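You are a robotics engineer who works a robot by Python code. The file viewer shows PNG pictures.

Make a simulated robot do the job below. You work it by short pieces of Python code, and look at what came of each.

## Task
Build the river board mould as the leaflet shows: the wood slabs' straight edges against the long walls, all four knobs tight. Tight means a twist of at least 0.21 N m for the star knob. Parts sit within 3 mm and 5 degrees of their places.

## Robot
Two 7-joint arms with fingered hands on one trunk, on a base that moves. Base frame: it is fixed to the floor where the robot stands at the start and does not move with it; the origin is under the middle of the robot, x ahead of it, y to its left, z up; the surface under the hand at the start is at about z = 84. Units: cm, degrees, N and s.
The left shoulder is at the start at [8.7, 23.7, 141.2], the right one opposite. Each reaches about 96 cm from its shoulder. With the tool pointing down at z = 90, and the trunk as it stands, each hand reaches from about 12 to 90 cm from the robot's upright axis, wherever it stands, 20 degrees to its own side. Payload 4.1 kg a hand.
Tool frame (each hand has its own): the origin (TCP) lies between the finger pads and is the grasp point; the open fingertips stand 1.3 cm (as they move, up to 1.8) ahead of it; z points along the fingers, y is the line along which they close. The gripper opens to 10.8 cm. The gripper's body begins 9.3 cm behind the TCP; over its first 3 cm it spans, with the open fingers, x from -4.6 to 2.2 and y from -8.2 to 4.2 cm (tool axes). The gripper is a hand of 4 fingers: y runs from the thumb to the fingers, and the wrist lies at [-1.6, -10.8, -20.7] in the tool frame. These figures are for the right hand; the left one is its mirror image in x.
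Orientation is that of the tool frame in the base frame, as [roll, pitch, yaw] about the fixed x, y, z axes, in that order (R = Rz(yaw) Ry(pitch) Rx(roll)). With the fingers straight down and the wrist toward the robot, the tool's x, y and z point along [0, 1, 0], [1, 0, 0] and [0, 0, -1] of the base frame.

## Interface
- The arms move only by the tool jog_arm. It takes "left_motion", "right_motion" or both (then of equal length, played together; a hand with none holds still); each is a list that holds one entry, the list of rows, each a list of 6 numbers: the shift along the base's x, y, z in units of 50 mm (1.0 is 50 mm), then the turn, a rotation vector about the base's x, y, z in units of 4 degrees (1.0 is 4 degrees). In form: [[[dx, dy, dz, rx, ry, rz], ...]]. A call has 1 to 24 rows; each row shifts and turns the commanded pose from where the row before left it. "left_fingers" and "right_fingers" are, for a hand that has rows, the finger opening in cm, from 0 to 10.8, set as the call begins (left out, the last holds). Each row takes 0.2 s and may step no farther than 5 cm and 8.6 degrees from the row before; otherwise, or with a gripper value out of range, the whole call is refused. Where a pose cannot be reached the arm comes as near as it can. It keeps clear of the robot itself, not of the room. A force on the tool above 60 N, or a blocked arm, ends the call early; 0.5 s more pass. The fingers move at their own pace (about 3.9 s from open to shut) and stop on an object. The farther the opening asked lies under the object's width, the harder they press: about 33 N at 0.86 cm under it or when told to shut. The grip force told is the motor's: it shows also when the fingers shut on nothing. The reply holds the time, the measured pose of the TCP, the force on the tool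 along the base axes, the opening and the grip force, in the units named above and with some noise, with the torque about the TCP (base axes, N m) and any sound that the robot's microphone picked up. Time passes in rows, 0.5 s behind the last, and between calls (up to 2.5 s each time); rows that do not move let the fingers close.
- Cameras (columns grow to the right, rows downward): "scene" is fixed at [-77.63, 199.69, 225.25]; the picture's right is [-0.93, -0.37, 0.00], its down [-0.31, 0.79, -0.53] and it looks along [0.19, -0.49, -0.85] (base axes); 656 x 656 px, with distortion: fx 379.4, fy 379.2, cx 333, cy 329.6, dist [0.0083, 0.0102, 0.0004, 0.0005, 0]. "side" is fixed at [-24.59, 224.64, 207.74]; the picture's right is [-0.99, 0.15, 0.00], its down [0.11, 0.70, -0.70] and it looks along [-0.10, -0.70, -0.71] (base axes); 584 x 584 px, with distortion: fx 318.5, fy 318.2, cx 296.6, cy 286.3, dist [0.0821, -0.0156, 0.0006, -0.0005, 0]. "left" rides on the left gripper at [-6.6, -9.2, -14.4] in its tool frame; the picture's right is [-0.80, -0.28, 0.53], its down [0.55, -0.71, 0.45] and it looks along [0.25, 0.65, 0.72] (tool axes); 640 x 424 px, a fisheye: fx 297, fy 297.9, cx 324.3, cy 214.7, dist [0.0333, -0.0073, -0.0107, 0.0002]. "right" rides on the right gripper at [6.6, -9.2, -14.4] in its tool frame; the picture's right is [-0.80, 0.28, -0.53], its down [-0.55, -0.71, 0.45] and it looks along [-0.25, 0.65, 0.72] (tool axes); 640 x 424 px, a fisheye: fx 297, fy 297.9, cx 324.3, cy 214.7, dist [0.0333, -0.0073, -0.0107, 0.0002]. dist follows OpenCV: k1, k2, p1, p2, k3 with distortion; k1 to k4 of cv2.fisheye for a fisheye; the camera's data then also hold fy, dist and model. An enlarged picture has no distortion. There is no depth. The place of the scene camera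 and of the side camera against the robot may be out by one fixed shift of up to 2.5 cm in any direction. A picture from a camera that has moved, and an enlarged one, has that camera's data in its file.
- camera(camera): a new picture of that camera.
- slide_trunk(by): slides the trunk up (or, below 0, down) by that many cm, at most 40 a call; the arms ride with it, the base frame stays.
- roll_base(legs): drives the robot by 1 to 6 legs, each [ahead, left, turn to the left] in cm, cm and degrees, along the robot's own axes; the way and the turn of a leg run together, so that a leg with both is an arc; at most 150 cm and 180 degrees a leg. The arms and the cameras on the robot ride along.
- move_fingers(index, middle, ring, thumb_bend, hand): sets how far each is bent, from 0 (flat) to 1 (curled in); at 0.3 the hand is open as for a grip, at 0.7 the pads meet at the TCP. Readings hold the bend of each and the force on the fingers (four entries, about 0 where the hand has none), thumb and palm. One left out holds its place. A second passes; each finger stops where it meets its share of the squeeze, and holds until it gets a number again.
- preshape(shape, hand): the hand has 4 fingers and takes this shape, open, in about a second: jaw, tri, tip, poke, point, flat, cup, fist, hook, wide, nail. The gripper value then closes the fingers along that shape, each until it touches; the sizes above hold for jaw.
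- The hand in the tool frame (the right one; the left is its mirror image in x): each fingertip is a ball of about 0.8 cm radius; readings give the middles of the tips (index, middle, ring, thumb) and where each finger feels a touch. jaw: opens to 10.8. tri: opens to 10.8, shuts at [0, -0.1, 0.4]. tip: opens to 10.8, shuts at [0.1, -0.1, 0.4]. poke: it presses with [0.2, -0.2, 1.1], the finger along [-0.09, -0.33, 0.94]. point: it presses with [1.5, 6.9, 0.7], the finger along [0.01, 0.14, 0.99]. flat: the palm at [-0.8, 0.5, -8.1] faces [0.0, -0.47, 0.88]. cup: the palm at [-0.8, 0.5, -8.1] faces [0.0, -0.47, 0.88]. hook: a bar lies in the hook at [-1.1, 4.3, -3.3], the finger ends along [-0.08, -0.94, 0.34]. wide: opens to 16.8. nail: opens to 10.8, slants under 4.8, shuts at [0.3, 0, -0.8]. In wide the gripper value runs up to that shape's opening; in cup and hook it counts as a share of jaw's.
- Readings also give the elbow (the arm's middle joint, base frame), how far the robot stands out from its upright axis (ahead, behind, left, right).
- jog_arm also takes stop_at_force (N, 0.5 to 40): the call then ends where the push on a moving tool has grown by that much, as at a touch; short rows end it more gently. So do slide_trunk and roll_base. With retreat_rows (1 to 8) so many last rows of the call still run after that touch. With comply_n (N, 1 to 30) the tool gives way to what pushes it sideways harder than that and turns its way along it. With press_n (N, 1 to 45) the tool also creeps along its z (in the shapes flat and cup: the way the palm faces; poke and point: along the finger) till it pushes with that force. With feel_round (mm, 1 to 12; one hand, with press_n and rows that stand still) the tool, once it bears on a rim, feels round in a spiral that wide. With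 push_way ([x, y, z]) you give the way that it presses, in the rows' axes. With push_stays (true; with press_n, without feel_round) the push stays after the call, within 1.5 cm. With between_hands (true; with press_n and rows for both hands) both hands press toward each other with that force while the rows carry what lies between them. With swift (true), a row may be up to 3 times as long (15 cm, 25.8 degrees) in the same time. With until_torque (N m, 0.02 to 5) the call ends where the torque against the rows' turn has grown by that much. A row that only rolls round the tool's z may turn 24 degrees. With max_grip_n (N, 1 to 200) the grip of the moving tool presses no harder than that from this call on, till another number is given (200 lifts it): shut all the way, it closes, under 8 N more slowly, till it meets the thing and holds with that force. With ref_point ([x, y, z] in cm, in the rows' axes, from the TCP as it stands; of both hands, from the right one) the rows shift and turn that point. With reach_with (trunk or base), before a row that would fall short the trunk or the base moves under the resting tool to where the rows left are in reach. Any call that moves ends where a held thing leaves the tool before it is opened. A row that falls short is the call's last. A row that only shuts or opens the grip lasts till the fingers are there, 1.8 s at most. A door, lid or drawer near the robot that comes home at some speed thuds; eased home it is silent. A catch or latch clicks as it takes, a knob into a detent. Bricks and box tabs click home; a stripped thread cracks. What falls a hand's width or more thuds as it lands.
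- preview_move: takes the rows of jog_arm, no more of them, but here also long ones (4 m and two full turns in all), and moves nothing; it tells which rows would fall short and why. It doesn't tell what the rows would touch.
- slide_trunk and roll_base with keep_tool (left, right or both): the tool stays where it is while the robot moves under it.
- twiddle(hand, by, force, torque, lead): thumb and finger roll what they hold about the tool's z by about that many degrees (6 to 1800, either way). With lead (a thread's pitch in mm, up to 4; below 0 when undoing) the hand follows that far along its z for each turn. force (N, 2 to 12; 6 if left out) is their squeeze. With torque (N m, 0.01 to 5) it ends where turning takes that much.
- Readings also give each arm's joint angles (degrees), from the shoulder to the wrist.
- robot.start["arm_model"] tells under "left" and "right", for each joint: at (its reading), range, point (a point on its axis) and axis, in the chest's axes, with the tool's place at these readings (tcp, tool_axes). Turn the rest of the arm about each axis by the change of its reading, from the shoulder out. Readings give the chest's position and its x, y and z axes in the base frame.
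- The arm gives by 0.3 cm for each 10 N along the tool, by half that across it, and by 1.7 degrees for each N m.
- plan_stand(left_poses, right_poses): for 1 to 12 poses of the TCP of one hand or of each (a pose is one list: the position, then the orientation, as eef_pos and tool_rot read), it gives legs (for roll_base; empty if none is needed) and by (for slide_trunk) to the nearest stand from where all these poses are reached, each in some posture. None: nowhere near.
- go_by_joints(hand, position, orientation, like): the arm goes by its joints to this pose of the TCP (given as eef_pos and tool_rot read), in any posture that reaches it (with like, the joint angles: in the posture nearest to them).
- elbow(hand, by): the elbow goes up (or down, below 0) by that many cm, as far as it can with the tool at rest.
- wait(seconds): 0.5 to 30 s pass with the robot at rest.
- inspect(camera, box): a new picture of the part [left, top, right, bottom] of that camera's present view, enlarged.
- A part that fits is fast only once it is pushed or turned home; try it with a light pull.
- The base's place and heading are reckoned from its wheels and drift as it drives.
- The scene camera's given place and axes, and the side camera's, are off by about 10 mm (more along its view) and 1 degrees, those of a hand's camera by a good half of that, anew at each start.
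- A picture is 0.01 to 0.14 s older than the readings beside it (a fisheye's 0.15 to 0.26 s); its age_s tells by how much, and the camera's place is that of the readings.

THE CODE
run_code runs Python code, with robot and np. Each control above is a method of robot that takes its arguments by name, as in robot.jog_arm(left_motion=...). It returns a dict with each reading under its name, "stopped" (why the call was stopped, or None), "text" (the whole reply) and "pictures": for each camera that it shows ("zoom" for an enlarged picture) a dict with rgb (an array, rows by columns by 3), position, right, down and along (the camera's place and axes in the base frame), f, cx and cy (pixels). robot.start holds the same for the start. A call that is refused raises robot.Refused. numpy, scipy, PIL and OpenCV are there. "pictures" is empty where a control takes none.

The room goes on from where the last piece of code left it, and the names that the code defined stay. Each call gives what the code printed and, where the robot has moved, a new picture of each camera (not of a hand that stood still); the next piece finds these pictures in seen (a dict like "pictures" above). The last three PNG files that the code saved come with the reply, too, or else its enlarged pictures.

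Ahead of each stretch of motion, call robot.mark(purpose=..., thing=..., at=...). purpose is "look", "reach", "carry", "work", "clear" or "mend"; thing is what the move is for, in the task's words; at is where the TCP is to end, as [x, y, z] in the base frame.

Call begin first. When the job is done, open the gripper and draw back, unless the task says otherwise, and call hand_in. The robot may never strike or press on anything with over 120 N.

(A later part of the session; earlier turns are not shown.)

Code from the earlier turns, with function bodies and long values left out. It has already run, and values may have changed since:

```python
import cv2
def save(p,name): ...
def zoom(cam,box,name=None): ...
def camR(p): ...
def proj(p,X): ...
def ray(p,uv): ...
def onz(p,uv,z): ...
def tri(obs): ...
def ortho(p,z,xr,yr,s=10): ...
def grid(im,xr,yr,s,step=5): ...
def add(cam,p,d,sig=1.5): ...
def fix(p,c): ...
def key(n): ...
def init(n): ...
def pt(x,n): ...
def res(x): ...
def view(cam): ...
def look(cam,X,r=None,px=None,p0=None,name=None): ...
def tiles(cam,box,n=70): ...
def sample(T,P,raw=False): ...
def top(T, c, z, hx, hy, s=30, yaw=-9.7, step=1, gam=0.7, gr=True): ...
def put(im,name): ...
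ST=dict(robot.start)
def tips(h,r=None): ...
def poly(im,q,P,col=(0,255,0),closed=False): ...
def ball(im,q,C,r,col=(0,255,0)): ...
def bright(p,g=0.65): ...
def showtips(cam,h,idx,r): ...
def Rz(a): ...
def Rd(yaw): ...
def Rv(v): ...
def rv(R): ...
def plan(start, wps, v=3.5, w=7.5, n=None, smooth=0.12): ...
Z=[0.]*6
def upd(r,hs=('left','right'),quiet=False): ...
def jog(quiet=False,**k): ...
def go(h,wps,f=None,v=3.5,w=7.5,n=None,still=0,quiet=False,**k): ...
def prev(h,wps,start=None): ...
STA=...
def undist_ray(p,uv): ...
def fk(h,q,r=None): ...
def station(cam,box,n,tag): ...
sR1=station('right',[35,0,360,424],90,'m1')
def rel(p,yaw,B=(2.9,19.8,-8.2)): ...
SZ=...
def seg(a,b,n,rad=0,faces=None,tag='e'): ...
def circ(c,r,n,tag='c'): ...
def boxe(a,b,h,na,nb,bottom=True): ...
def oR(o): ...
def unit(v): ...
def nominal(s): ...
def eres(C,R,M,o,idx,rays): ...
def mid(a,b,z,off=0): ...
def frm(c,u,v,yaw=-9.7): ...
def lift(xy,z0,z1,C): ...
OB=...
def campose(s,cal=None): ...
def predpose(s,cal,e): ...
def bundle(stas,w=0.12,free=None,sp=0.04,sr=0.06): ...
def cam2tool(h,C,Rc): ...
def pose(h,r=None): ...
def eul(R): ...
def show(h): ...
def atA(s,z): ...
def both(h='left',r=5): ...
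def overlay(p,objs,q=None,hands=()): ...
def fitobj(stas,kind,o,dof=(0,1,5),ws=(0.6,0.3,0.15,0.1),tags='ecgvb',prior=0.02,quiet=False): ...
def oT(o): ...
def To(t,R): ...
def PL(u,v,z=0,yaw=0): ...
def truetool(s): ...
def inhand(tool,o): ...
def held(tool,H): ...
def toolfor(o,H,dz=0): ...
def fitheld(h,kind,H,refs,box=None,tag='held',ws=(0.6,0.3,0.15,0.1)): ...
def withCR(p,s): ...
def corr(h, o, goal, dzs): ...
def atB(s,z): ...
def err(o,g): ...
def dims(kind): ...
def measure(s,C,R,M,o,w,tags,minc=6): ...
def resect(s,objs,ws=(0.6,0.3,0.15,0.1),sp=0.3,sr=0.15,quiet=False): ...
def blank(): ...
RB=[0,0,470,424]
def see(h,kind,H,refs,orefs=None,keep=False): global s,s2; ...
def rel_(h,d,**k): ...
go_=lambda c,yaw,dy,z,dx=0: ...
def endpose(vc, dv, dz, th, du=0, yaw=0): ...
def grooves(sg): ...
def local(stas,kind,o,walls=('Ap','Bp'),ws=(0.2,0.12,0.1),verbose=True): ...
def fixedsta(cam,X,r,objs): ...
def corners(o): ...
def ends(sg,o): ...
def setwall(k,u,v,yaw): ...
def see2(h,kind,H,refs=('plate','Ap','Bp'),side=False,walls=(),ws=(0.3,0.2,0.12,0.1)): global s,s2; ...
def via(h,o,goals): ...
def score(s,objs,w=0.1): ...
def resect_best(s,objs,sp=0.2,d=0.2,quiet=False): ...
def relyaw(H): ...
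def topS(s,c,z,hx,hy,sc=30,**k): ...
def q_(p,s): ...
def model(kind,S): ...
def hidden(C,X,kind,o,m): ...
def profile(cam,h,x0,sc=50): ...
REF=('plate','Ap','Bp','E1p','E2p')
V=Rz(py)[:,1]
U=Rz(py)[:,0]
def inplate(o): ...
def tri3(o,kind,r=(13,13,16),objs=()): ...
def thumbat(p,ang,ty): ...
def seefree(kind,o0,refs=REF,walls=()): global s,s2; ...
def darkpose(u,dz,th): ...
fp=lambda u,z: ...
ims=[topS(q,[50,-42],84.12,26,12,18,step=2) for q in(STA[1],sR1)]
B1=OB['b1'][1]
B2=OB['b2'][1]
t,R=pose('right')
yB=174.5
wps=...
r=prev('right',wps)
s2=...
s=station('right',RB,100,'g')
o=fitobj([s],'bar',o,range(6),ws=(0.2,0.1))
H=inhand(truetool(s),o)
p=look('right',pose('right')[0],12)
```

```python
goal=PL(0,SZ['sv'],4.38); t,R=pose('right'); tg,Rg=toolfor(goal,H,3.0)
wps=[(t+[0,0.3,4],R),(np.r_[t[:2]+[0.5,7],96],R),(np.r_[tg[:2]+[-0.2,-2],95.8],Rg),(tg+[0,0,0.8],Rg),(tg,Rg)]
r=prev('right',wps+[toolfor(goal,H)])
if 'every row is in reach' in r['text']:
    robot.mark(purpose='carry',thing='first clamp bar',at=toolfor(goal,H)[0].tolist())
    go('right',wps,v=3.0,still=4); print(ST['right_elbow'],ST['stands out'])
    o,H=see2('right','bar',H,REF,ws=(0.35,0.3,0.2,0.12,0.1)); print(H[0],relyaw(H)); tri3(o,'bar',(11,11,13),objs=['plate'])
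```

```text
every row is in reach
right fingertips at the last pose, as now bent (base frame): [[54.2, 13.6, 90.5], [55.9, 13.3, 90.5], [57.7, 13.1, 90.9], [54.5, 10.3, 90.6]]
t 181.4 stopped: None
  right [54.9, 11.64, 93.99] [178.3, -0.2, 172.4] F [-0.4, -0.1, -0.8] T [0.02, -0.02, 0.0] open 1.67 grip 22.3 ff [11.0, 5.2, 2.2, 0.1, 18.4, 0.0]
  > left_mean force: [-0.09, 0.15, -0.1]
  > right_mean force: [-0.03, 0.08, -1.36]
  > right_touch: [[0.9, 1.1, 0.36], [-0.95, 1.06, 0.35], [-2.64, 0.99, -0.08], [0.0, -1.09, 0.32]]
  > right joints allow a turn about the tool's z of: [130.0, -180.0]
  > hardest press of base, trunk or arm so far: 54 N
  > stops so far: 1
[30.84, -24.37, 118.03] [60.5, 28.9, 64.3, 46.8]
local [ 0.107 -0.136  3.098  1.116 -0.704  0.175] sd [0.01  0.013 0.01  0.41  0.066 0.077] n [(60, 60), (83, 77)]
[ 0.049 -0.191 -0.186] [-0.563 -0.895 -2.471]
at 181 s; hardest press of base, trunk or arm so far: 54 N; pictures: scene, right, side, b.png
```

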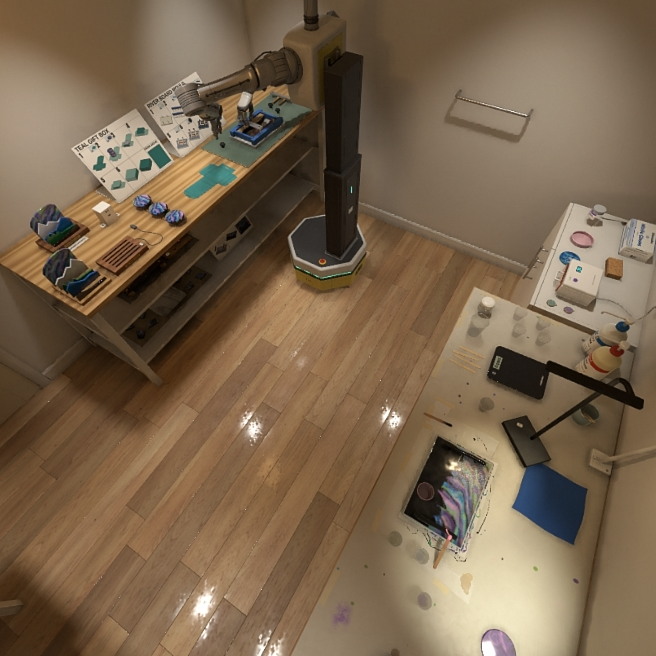

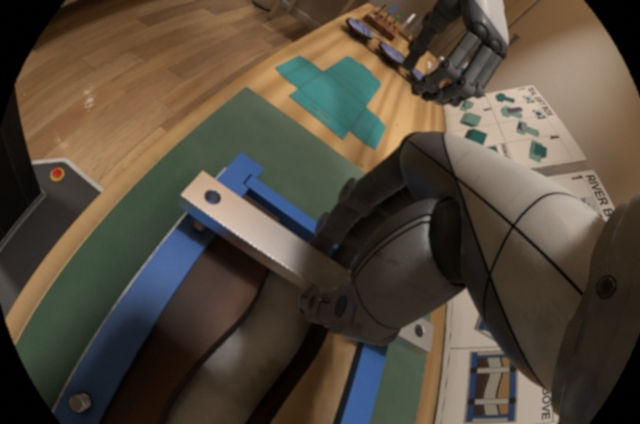

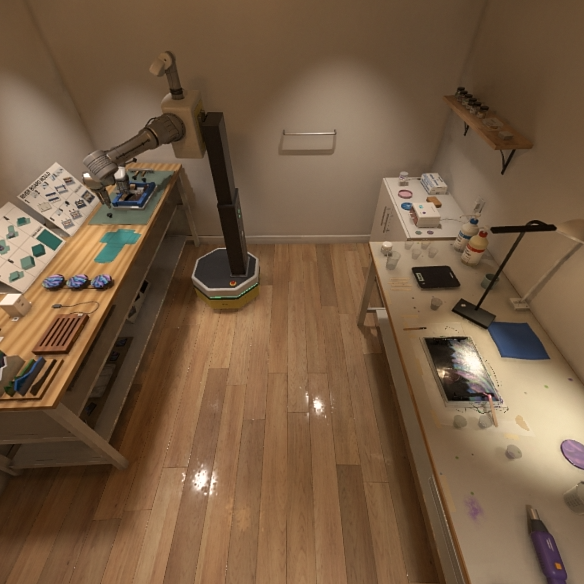

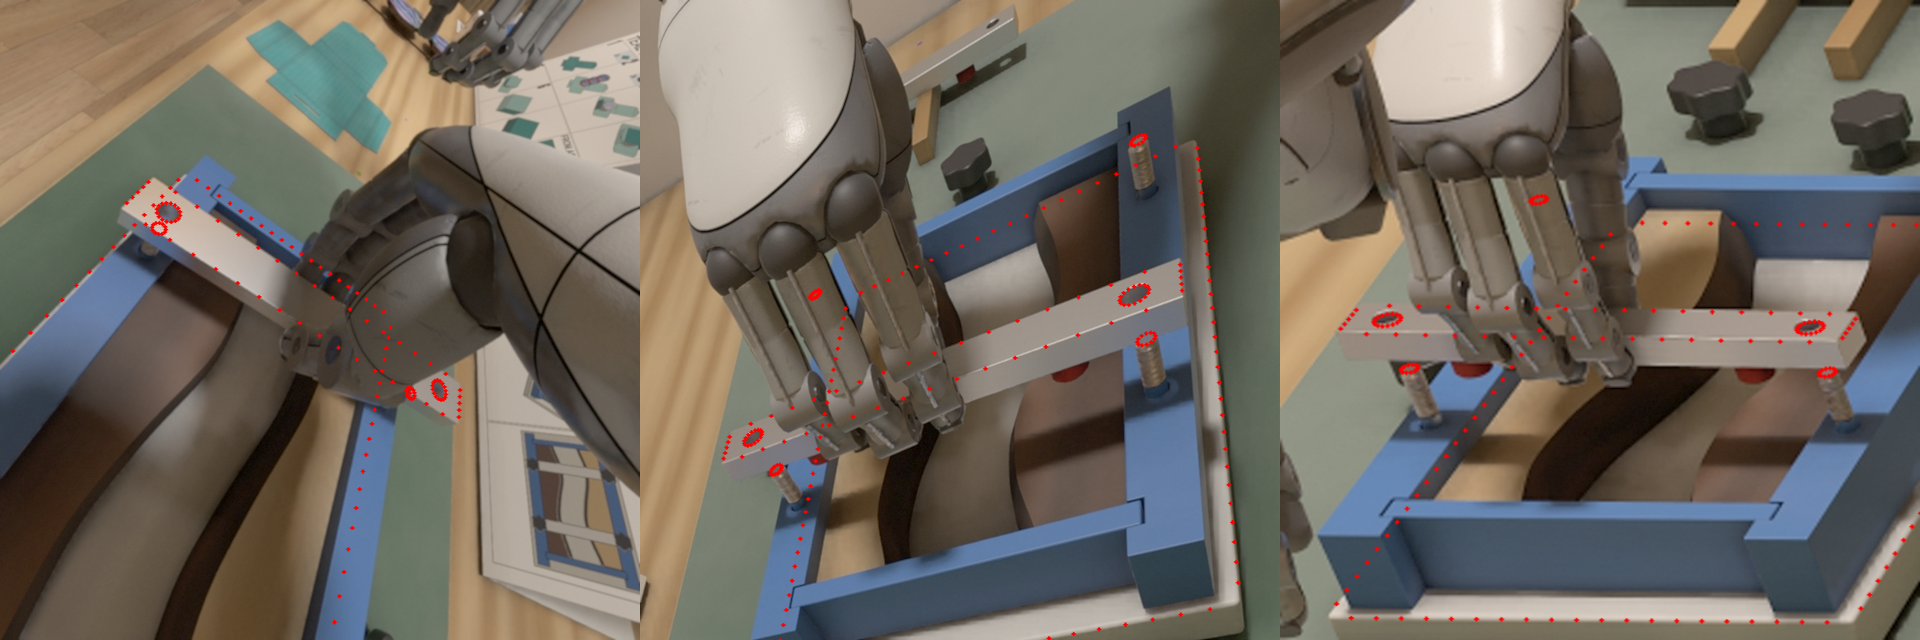

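```python
go('right',corr('right',o,goal,[2.65,1.3]),v=0.22,w=0.6,stop_at_force=3,still=3)
o,H=see2('right','bar',H,REF)
if not ST['stopped'] and abs(err(o,goal)[4])<1.5:
    go('right',corr('right',o,goal,[1.0,-0.08]),v=0.2,w=0.6,stop_at_force=3.5,still=3)
    o,H=see2('right','bar',H,REF)
tri3(o,'bar',(11,11,13),objs=[])
```

```text
t 184.5 stopped: None
  right [54.77, 11.91, 91.96] [179.3, -1.0, 172.3] F [-0.1, 0.0, -2.2] T [-0.03, 0.01, 0.0] open 1.64 grip 21.7 ff [10.8, 5.1, 2.3, 0.1, 18.2, 0.1]
  > left_mean force: [0.27, 0.11, -0.1]
  > right_mean force: [-0.19, 0.05, -1.31]
  > right_touch: [[0.87, 1.13, 0.38], [-0.8, 1.05, 0.34], [-2.72, 0.99, -0.15], [-0.01, -1.1, 0.3]]
  > right joints allow a turn about the tool's z of: [130.0, -170.0]
  > hardest press of base, trunk or arm so far: 54 N
  > stops so far: 1
local [-0.004 -0.007  1.146 -0.08  -0.116  0.102] sd [0.01  0.013 0.01  0.402 0.066 0.074] n [(59, 59), (86, 77)]
t 186.3 stopped: stopped in row 7 (right hand): the force on the tool changed by as much as was asked; the commanded pose now lies on the row's line, as far along as the tool got
  right [54.71, 11.91, 91.33] [179.4, -1.0, 172.3] F [-1.4, -0.4, 0.7] T [0.02, 0.0, 0.0] open 1.67 grip 22.2 ff [11.0, 5.0, 2.2, 0.0, 18.5, 0.0]
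  > right_touch: [[0.89, 1.05, 0.45], [-0.9, 1.1, 0.42], [-2.76, 0.99, -0.12], [0.08, -1.08, 0.36]]
  > right joints allow a turn about the tool's z of: [120.0, -170.0]
  > hardest press of base, trunk or arm so far: 54 N
  > stops so far: 1
  > stopped in row 7 (right hand): the force on the tool changed by as much as was asked; the commanded pose now lies on the row's line, as far along as the tool got
local [-0.045  0.039  0.464 -0.415  0.078  0.057] sd [0.009 0.01  0.009 0.414 0.066 0.072] n [(56, 51), (86, 79)]
at 186 s; hardest press of base, trunk or arm so far: 54 N; pictures: scene, right, side, b.png
```

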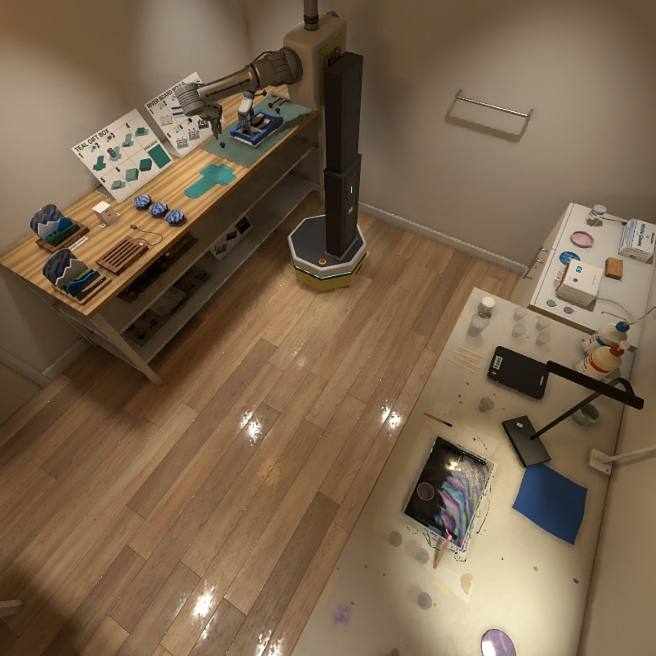

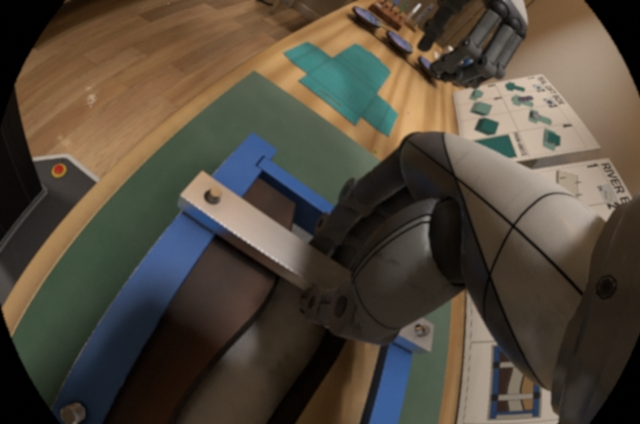

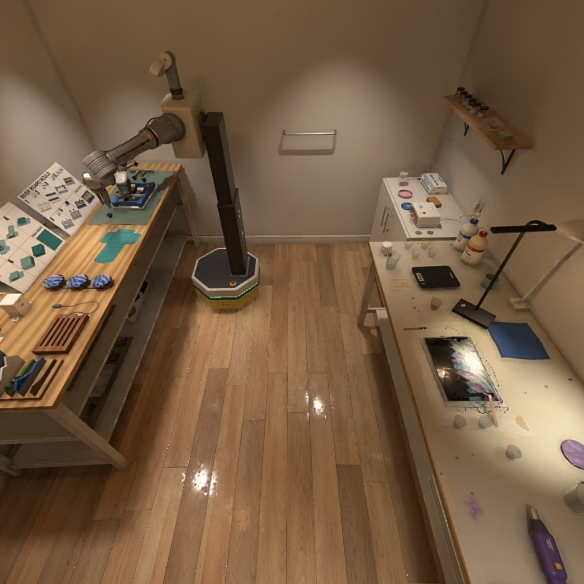

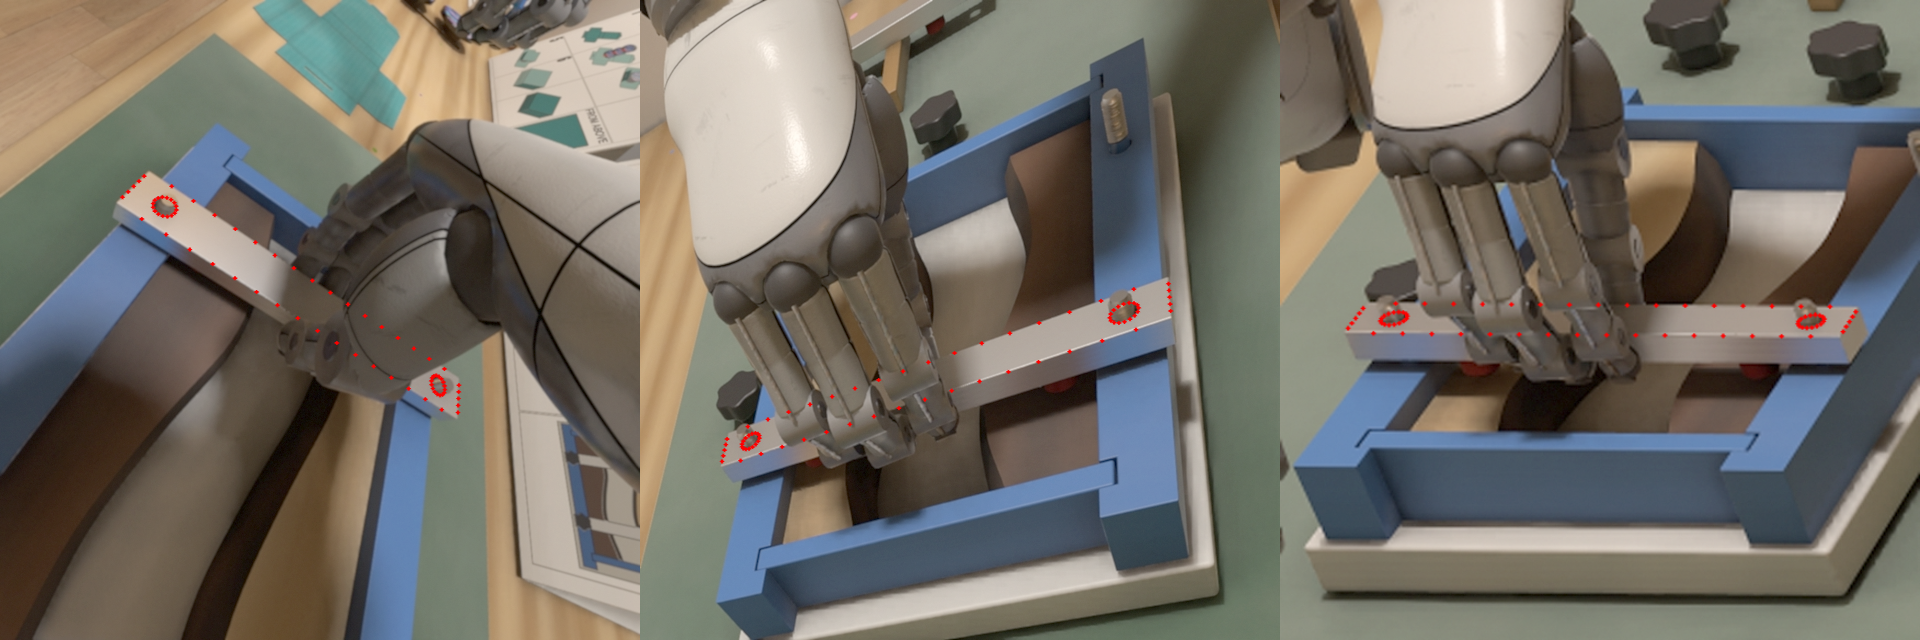

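```python
def vert(p,c,yaw,hx,z0,z1,sc=80,q=None):
    Uv=Rz(yaw)[:,0]; us=hx-np.arange(int(2*hx*sc)+1)/sc; zs=z1-np.arange(int((z1-z0)*sc)+1)/sc; UU,ZZ=np.meshgrid(us,zs)
    P=np.array(c[:3])+UU.reshape(-1,1)*Uv+ZZ.reshape(-1,1)*[0,0,1]
    pp=dict(withCR(p,q),cam='raw') if q else p
    im=(255*(sample([pp],P)/255)**0.55).reshape(UU.shape+(3,)).astype('uint8').copy()
    for z in np.arange(np.ceil(z0*2)/2,z1,0.5):
        cv2.putText(im,'%g'%z,(0,int((z1-z)*sc)+4),0,0.35,(255,255,0))
        for u in np.arange(-np.floor(hx),hx,0.5): cv2.circle(im,(int((hx-u)*sc),int((z1-z)*sc)),1,(0,255,0),-1)
    return im
rows=[]
for bb in(B2,o):
    ims=[]
    for cam in('left','side'):
        c=bb[:3]+oR(bb)@[-5.2,0.6,0]; p=look(cam,c-[0,0,1.5],4); ims.append(vert(p,c,bb[5],4,-3.5,1,q=s2 if cam=='left' else None))
    rows.append(np.hstack(ims))
put(np.vstack(rows),'a.png')
```

```text
at 186 s; hardest press of base, trunk or arm so far: 54 N; pictures: a.png
```

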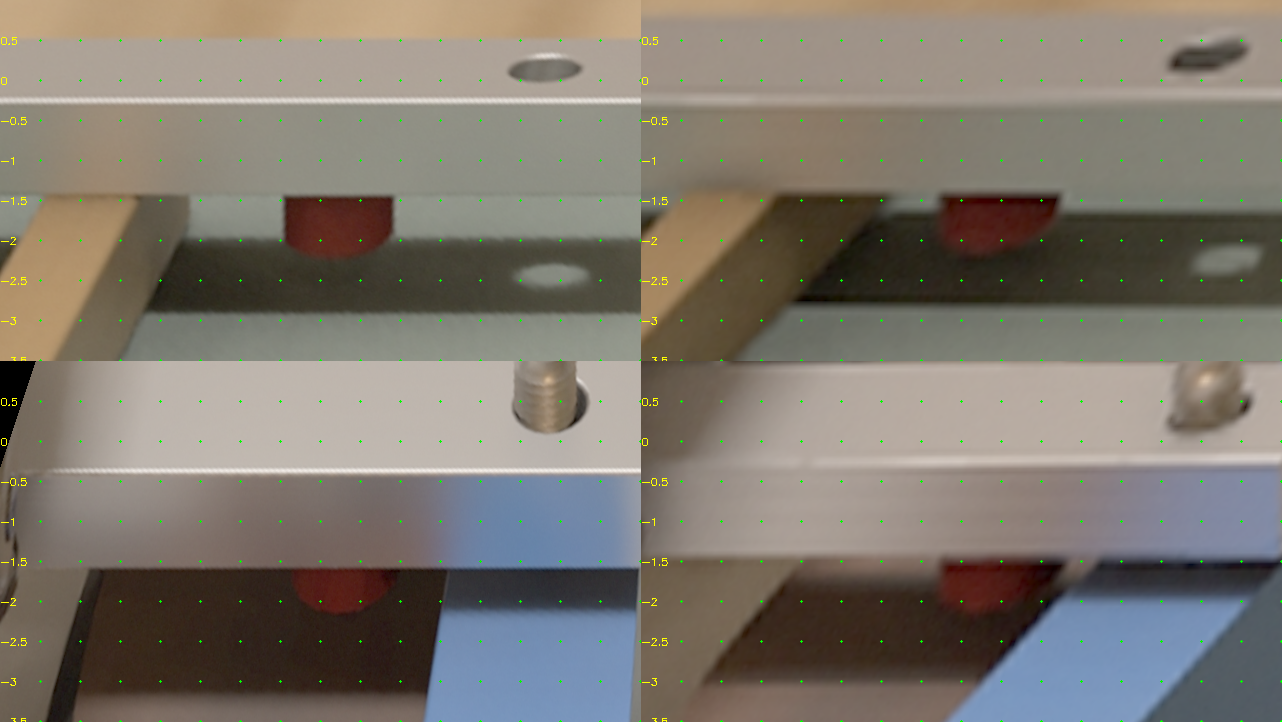

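```python
go('right',corr('right',o,goal,[0.45,-0.1]),v=0.1,w=0.6,stop_at_force=6,still=3)
o,H=see2('right','bar',H,REF); tri3(o,'bar',(11,11,13),objs=[])
```

```text
t 189.0 stopped: None
  right [54.63, 11.84, 90.89] [179.3, -1.0, 172.3] F [-1.0, 0.9, 2.2] T [0.03, -0.01, 0.05] open 1.75 grip 21.6 ff [11.1, 4.8, 2.8, 0.0, 18.4, 0.1]
  > left_mean force: [-0.07, -0.11, -0.01]
  > right_mean force: [0.06, 0.15, 0.2]
  > right_touch: [[0.84, 1.11, 0.38], [-1.05, 0.98, 0.34], [-2.79, 1.02, -0.12], [0.05, -1.06, 0.13]]
  > right joints allow a turn about the tool's z of: [120.0, -170.0]
  > hardest press of base, trunk or arm so far: 54 N
  > stops so far: 1
local [ 0.022 -0.035  0.032 -0.228  0.04   0.173] sd [0.009 0.01  0.009 0.427 0.067 0.075] n [(57, 51), (76, 70)]
at 189 s; hardest press of base, trunk or arm so far: 54 N; pictures: scene, right, side, b.png
```

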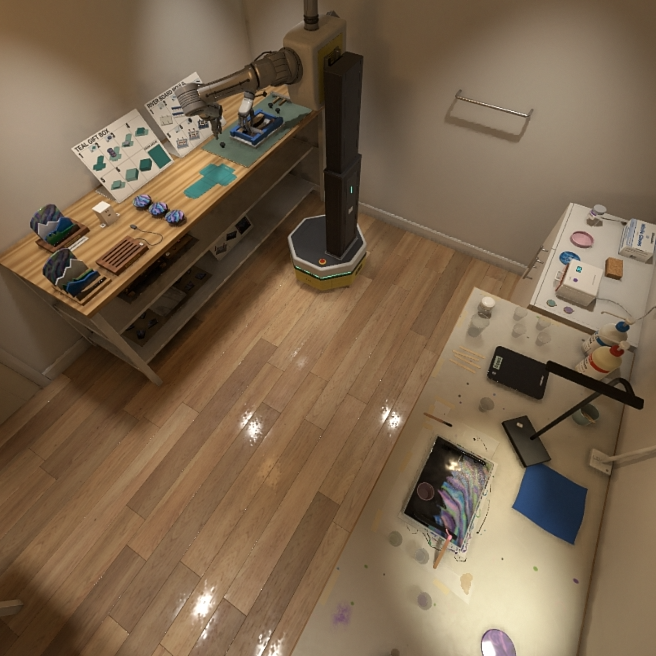

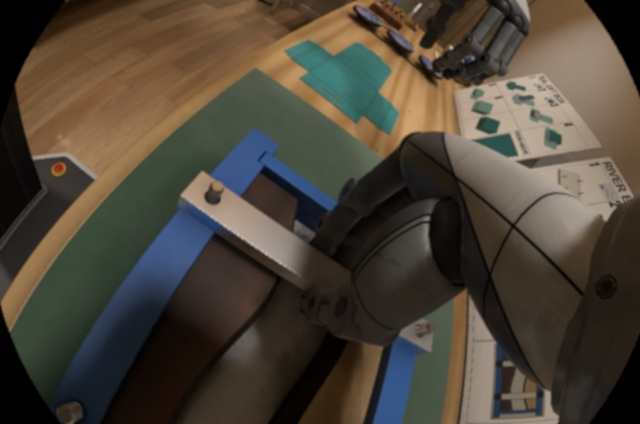

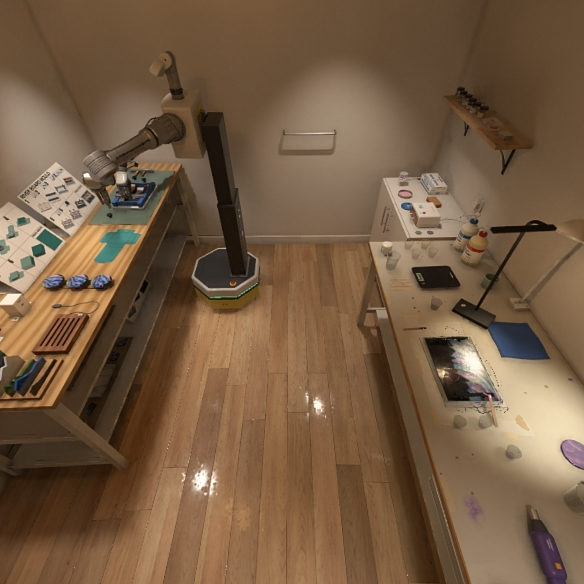

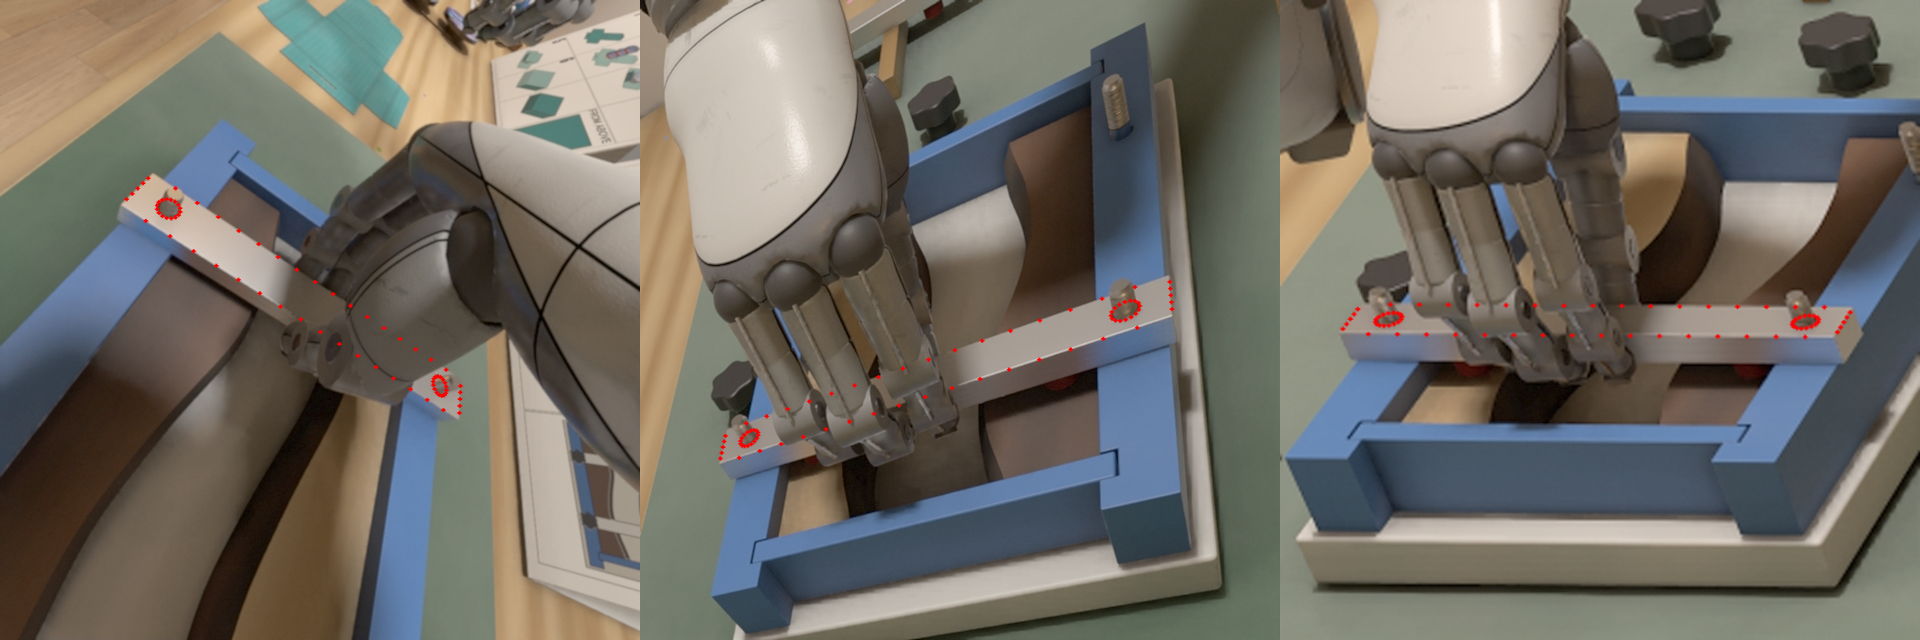

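```python
OB['b1p']=('bar',np.r_[o[:2],goal[2]+0.02,0,0,o[5]])
def worst(wps,h='right'):
    P=fk(h,ST[h+'_joint angles'])[0]; t,R=pose(h); wt=R.T@(P[5]-t); S=P[1]; a=np.linalg.norm(P[3]-S); b=np.linalg.norm(P[5]-P[3]); n=-np.array([0.143,0.99,0]); out=[]
    for row in plan((t,R),wps):
        t=t+5*np.array(row[:3]); R=Rv(4*np.array(row[3:]))@R; W=t+R@wt; d=np.linalg.norm(W-S); e=(W-S)/d; x=(d*d+a*a-b*b)/(2*d); r_=np.sqrt(max(a*a-x*x,0))
        out.append((n@(S+x*e)+r_*np.sqrt(1-(n@e)**2)+7.9+20.1,n@W+5.3+20.1))
    return np.array(out).round(1).T
t,R=pose('right')
wps=[(t+[0,0,4.3],R),([58,-4,95.5],Rd(yB)),([59.5,-18,93.5],Rd(yB)),go_(B2,yB,3.5,90.5,-1),go_(B2,yB,1.2,89.5)]
print(worst(wps)); r=prev('right',wps+[go_(B2,yB,0.15,87.05)])
if 'every row is in reach' in r['text'] and worst(wps).max()<63:
    robot.mark(purpose='clear',thing='first clamp bar',at=(t+[0,0,4.3]).tolist())
    jog(right=[Z,Z],right_fingers=3.3,quiet=True)
    robot.mark(purpose='reach',thing='second clamp bar',at=go_(B2,yB,0.15,87.05)[0].tolist())
    go('right',wps,v=2.8,still=3); print(ST['right_elbow'],ST['stands out'],ST['chest position'])
    s=station('right',RB,100,'hb2'); STA.pop(); s['objs']=['plate','Bp','E2p']; resect(s,s['objs'],(0.35,0.2,0.1)); fitobj([s],'bar',B2); print(B2)
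    T=tips('right')[[0,1,3]].mean(0)
    put(np.hstack([overlay(look(c,T,r),['b2'],hands=['right']) for c,r in(('right',11),('left',10),('side',14))]),'b.png')
```

```text
[[47.8 48.8 50.5 52.2 53.6 54.7 55.7 56.5 57.  57.3 57.6 57.8 57.9 57.5 57.  56.9]
 [16.8 17.6 20.4 23.6 26.8 30.  33.3 36.6 40.  43.3 46.7 50.1 53.5 56.9 59.7 61.3]]
every row is in reach
right fingertips at the last pose, as now bent (base frame): [[55.6, -33.0, 86.5], [57.3, -33.2, 86.5], [59.1, -33.4, 87.0], [56.0, -36.4, 86.7]]
t 196.0 stopped: None
  right [56.31, -33.45, 89.44] [179.8, 0.0, 174.1] F [-0.1, 0.0, 0.0] T [0.01, -0.01, 0.03] open 3.13 grip 0.0 ff [0.1, 0.0, 0.0, 0.1, 0.1, 0.1]
  > left_mean force: [0.19, -0.01, -0.1]
  > right_mean force: [0.02, 0.13, -0.07]
  > right joints allow a turn about the tool's z of: [50.0, -20.0]
  > hardest press of base, trunk or arm so far: 54 N
  > stops so far: 1
[27.09, -32.91, 124.36] [68.3, 28.9, 64.1, 61.3] [2.6, 19.84, 140.62]
right hb2 n 182 in 125 dC [ 0.05   0.182 -0.034] dR [ 0.007 -0.193 -0.034]
bar [ 56.193 -34.495  87.271   0.      0.     -8.199] n 75 in 67 sd [0.009 0.005 0.044]
[ 56.171 -34.544  87.271   0.      0.     -8.335]
at 196 s; hardest press of base, trunk or arm so far: 54 N; pictures: scene, right, side, b.png
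```

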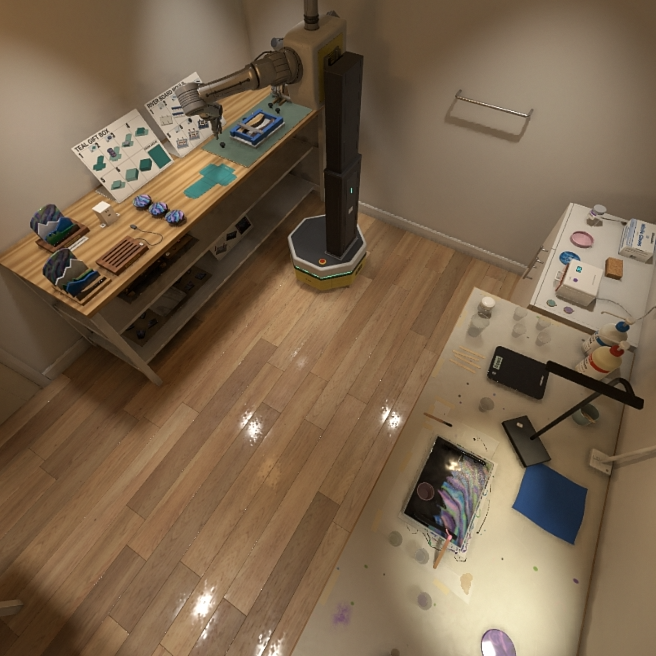

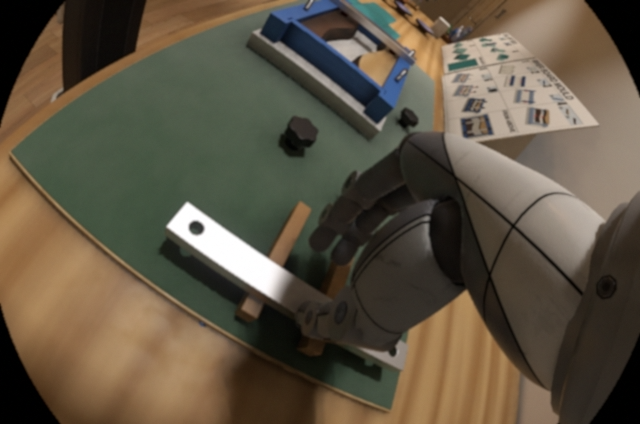

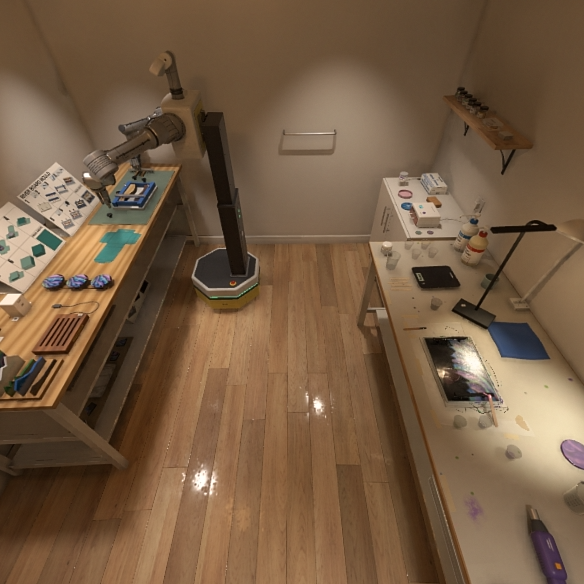

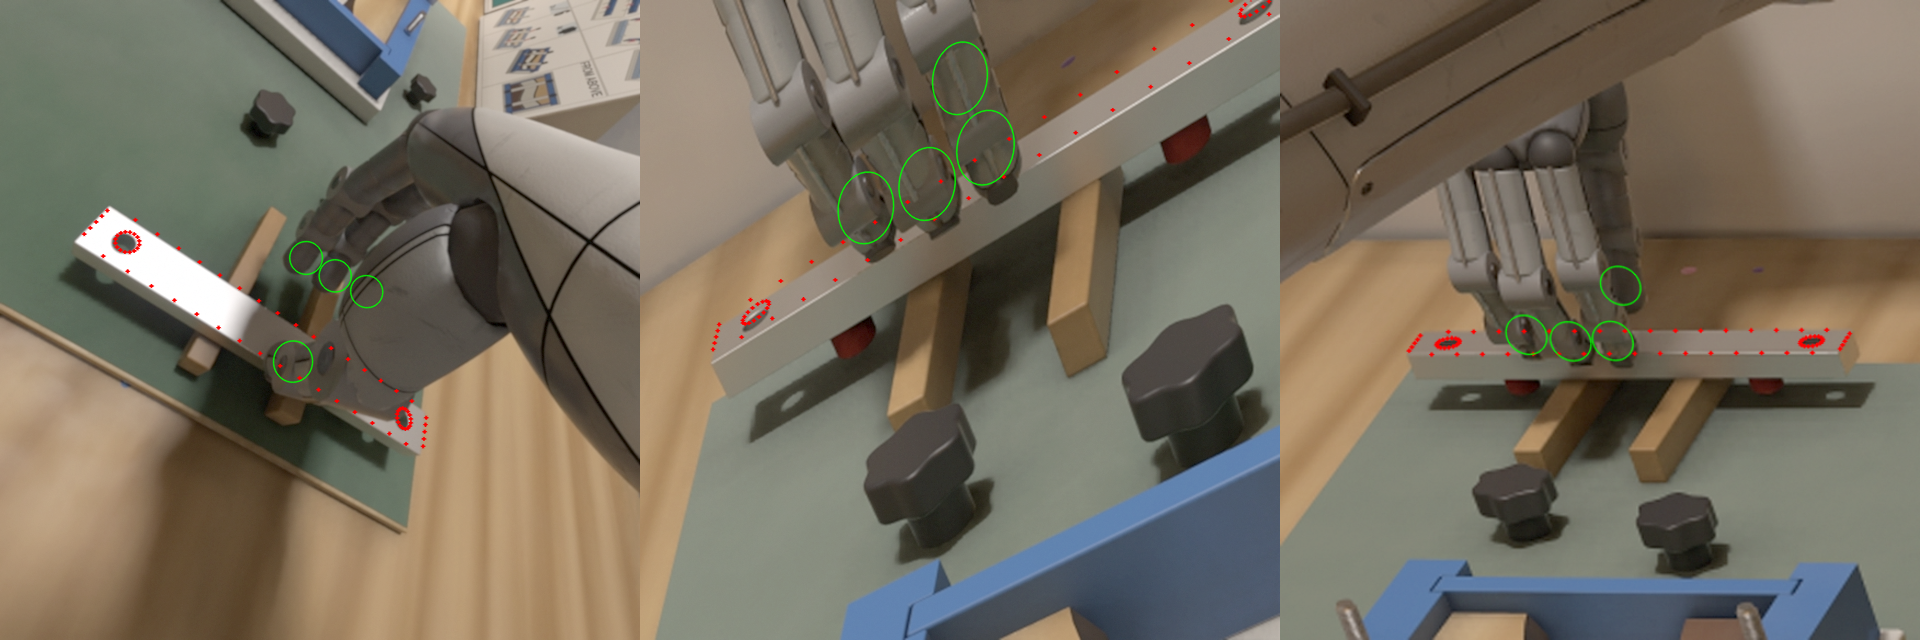

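```python
Ql=Rv(-1.5*U); ln=lambda w:(w[0],Ql@w[1])
go('right',[ln(go_(B2,yB,0.1,88.8)),ln(go_(B2,yB,0.05,87.08))],v=0.5,stop_at_force=2.5); show('right'); print(ST['stands out'])
if ST['right_eef_pos'][2]<87.35:
    jog(right=[Z]*4,right_fingers=1.0,max_grip_n=22)
    s=station('right',RB,100,'g'); STA.pop(); s['CR']=campose(s); o=fitobj([s],'bar',B2,(0,1,5)); o=fitobj([s],'bar',o,range(6),ws=(0.2,0.1)); H=inhand(truetool(s),o); print(H[0],relyaw(H))
    goal=PL(0,-SZ['sv'],4.38); t,R=pose('right'); tg,Rg=toolfor(goal,H,3.0)
    wps=[(t+[0,0.4,2.5],R),(t+[1.5,6,6],R),(t+[1,17,8.5],R),(np.r_[tg[:2]+[0,-2],95.6],Rg),(tg+[0,0,0.8],Rg),(tg,Rg)]
    r=prev('right',wps+[toolfor(goal,H)]); print(worst(wps))
    if 'every row is in reach' in r['text'] and worst(wps).max()<63 and ST['right_opening']>1.4:
        robot.mark(purpose='carry',thing='second clamp bar',at=toolfor(goal,H)[0].tolist())
        go('right',wps,v=2.8,still=4); print(ST['right_elbow'],ST['stands out'])
        REF3=REF+('b1p',)
        o,H=see2('right','bar',H,REF3,ws=(0.35,0.3,0.2,0.12,0.1)); print(H[0],relyaw(H)); tri3(o,'bar',(11,11,13),objs=['plate'])
```

```text
t 198.9 stopped: None
  right [56.19, -34.53, 87.26] [-178.6, 0.2, 174.3] F [0.8, 0.5, 1.4] T [0.03, -0.06, -0.03] open 3.13 grip 0.0 ff [0.1, 0.0, 1.2, 0.1, 0.0, 0.0]
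  > right_touch: [-, -, [-3.1, 2.29, 0.95], -]
  > right joints allow a turn about the tool's z of: [50.0, -10.0]
  > hardest press of base, trunk or arm so far: 54 N
  > stops so far: 1
right pose [ 56.183 -34.394  87.198] [-178.584    0.103  174.252]
[69.2, 28.9, 64.1, 62.0]
t 200.8 stopped: None
  right [56.16, -34.53, 87.23] [-178.5, 0.0, 174.4] F [-1.2, 0.7, 0.8] T [0.03, -0.02, 0.01] open 1.48 grip 20.3 ff [11.3, 5.9, 3.1, 0.0, 19.7, 0.0]
  > left_mean force: [-0.15, -0.05, -0.06]
  > right_mean force: [-0.26, 0.63, 0.82]
  > right_touch: [[0.94, 1.12, 0.36], [-0.92, 1.03, 0.31], [-2.64, 0.97, -0.01], [-0.13, -1.12, 0.26]]
  > right joints allow a turn about the tool's z of: [50.0, -10.0]
  > hardest press of base, trunk or arm so far: 54 N
  > stops so far: 1
bar [ 56.037 -34.603  87.271   0.      0.     -8.755] n 62 in 53 sd [0.01  0.007 0.056]
bar [ 56.06  -34.582  87.242  -2.054   0.115  -8.757] n 65 in 62 sd [0.013 0.017 0.025 0.446 0.241 0.14 ]
[ 0.073 -0.204 -0.066] [-0.632  0.248 -3.062]
every row is in reach
right fingertips at the last pose, as now bent (base frame): [[51.9, 0.8, 90.6], [53.8, 0.6, 90.6], [55.5, 0.3, 91.0], [52.4, -2.6, 90.6]]
[[56.7 58.2 59.  59.5 59.8 59.9 59.8 59.8 59.6 59.2 58.6 57.7 57. ]
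 [61.4 59.7 56.8 53.8 50.6 47.4 44.3 41.5 38.6 35.8 33.  30.6 29.7]]
t 206.1 stopped: None
  right [52.62, -0.94, 94.16] [179.0, 0.1, 173.6] F [0.2, -0.7, 0.0] T [0.0, 0.04, 0.02] open 1.56 grip 21.9 ff [11.8, 5.6, 3.4, 0.0, 20.7, 0.1]
  > left_mean force: [0.05, -0.11, -0.02]
  > right_mean force: [0.27, 0.09, -1.24]
  > right_touch: [[0.93, 1.17, 0.45], [-0.99, 1.02, 0.35], [-2.69, 0.81, -0.04], [-0.15, -1.21, 0.25]]
  > right joints allow a turn about the tool's z of: [160.0, -210.0]
  > hardest press of base, trunk or arm so far: 54 N
  > stops so far: 1
[25.1, -32.19, 121.25] [60.5, 28.9, 64.2, 56.0]
local [-0.057 -0.002  3.045  0.684  0.135 -0.587] sd [0.011 0.012 0.011 0.392 0.06  0.074] n [(63, 55), (80, 73)]
[ 0.079 -0.276 -0.114] [-0.154  0.176 -4.286]
at 206 s; hardest press of base, trunk or arm so far: 54 N; pictures: scene, right, side, b.png
```

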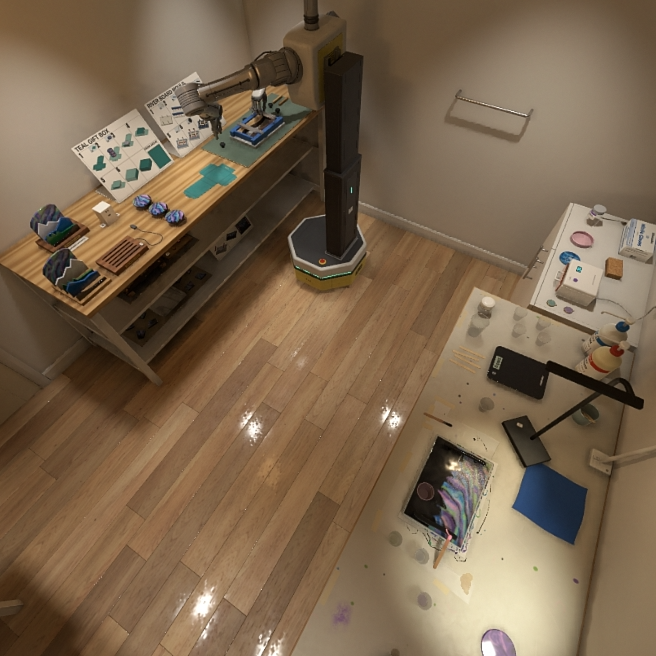

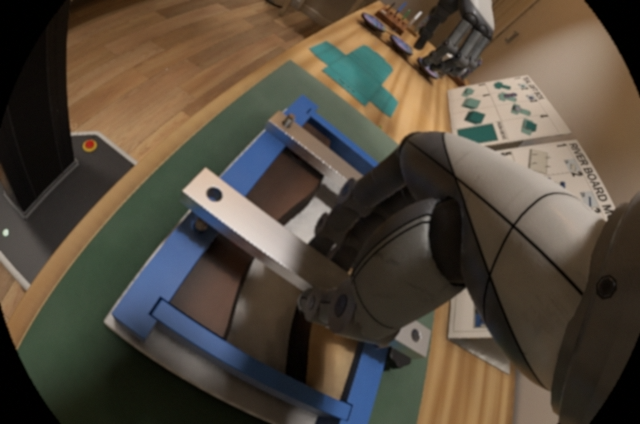

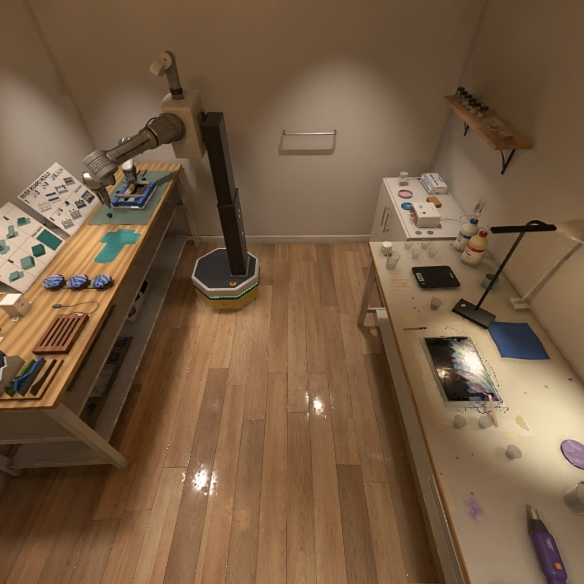

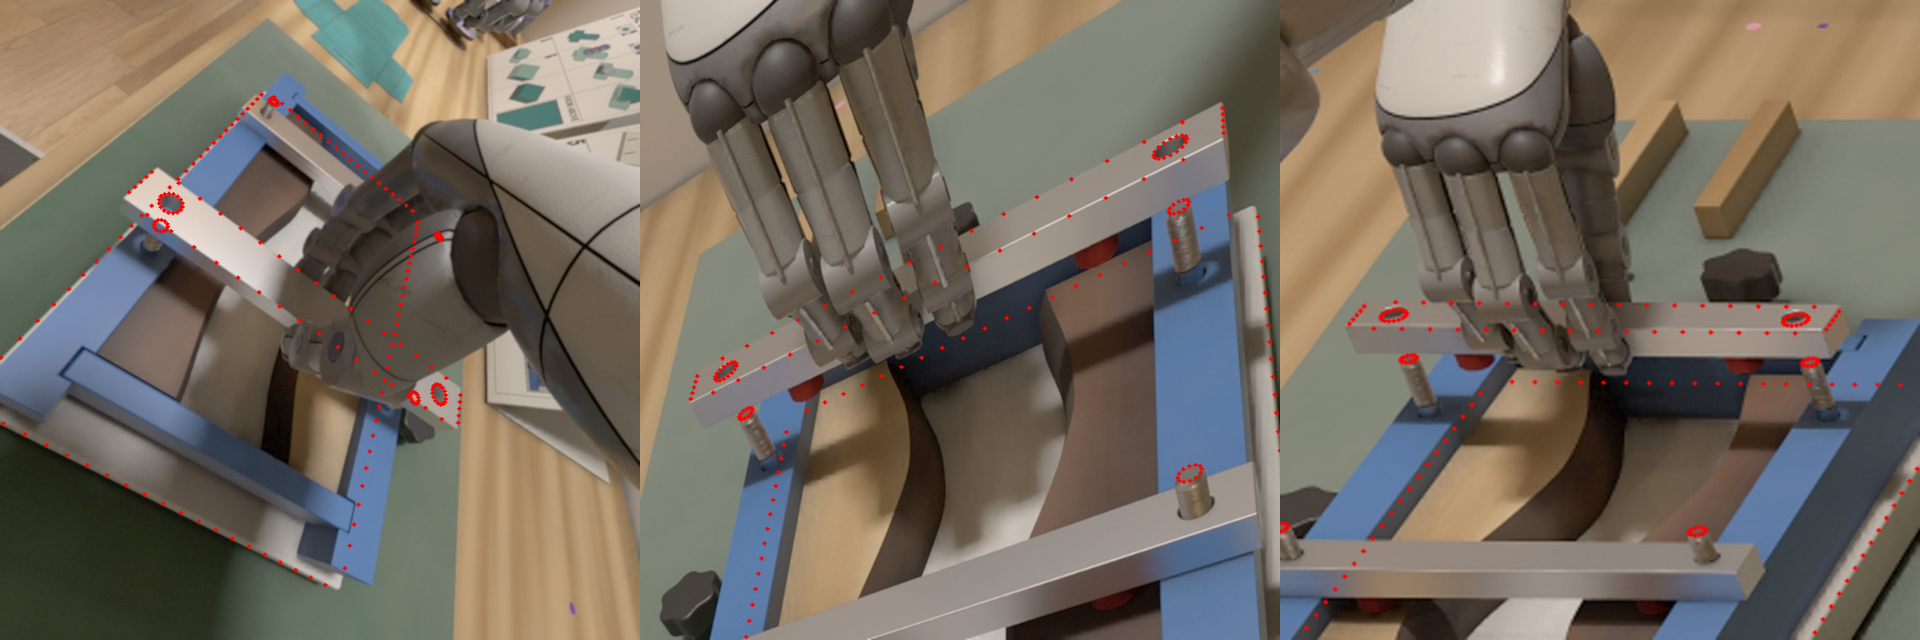

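```python
go('right',corr('right',o,goal,[2.65,1.1]),v=0.22,w=0.6,stop_at_force=3,still=3)
o,H=see2('right','bar',H,REF3)
if not ST['stopped'] and abs(err(o,goal)[4])<1.5:
    go('right',corr('right',o,goal,[0.8,-0.1]),v=0.15,w=0.6,stop_at_force=6,still=3)
    o,H=see2('right','bar',H,REF3)
tri3(o,'bar',(11,11,13),objs=[])
```

```text
t 207.9 stopped: stopped in row 7 (right hand): the force on the tool changed by as much as was asked; the commanded pose now lies on the row's line, as far along as the tool got
  right [52.59, -0.95, 93.19] [-179.9, 0.4, 174.2] F [-2.5, 0.3, -1.7] T [0.01, 0.02, -0.01] open 1.57 grip 21.9 ff [11.8, 5.5, 3.3, 0.0, 21.0, 0.1]
  > right_touch: [[0.94, 1.1, 0.41], [-0.87, 0.97, 0.4], [-2.71, 0.89, -0.01], [-0.15, -1.2, 0.31]]
  > right joints allow a turn about the tool's z of: [160.0, -210.0]
  > hardest press of base, trunk or arm so far: 54 N
  > stops so far: 1
  > stopped in row 7 (right hand): the force on the tool changed by as much as was asked; the commanded pose now lies on the row's line, as far along as the tool got
local [ 0.098 -0.019  2.203 -0.223  0.019  0.335] sd [0.011 0.012 0.013 0.409 0.062 0.076] n [(61, 57), (81, 72)]
at 208 s; hardest press of base, trunk or arm so far: 54 N; pictures: scene, right, side, b.png
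```

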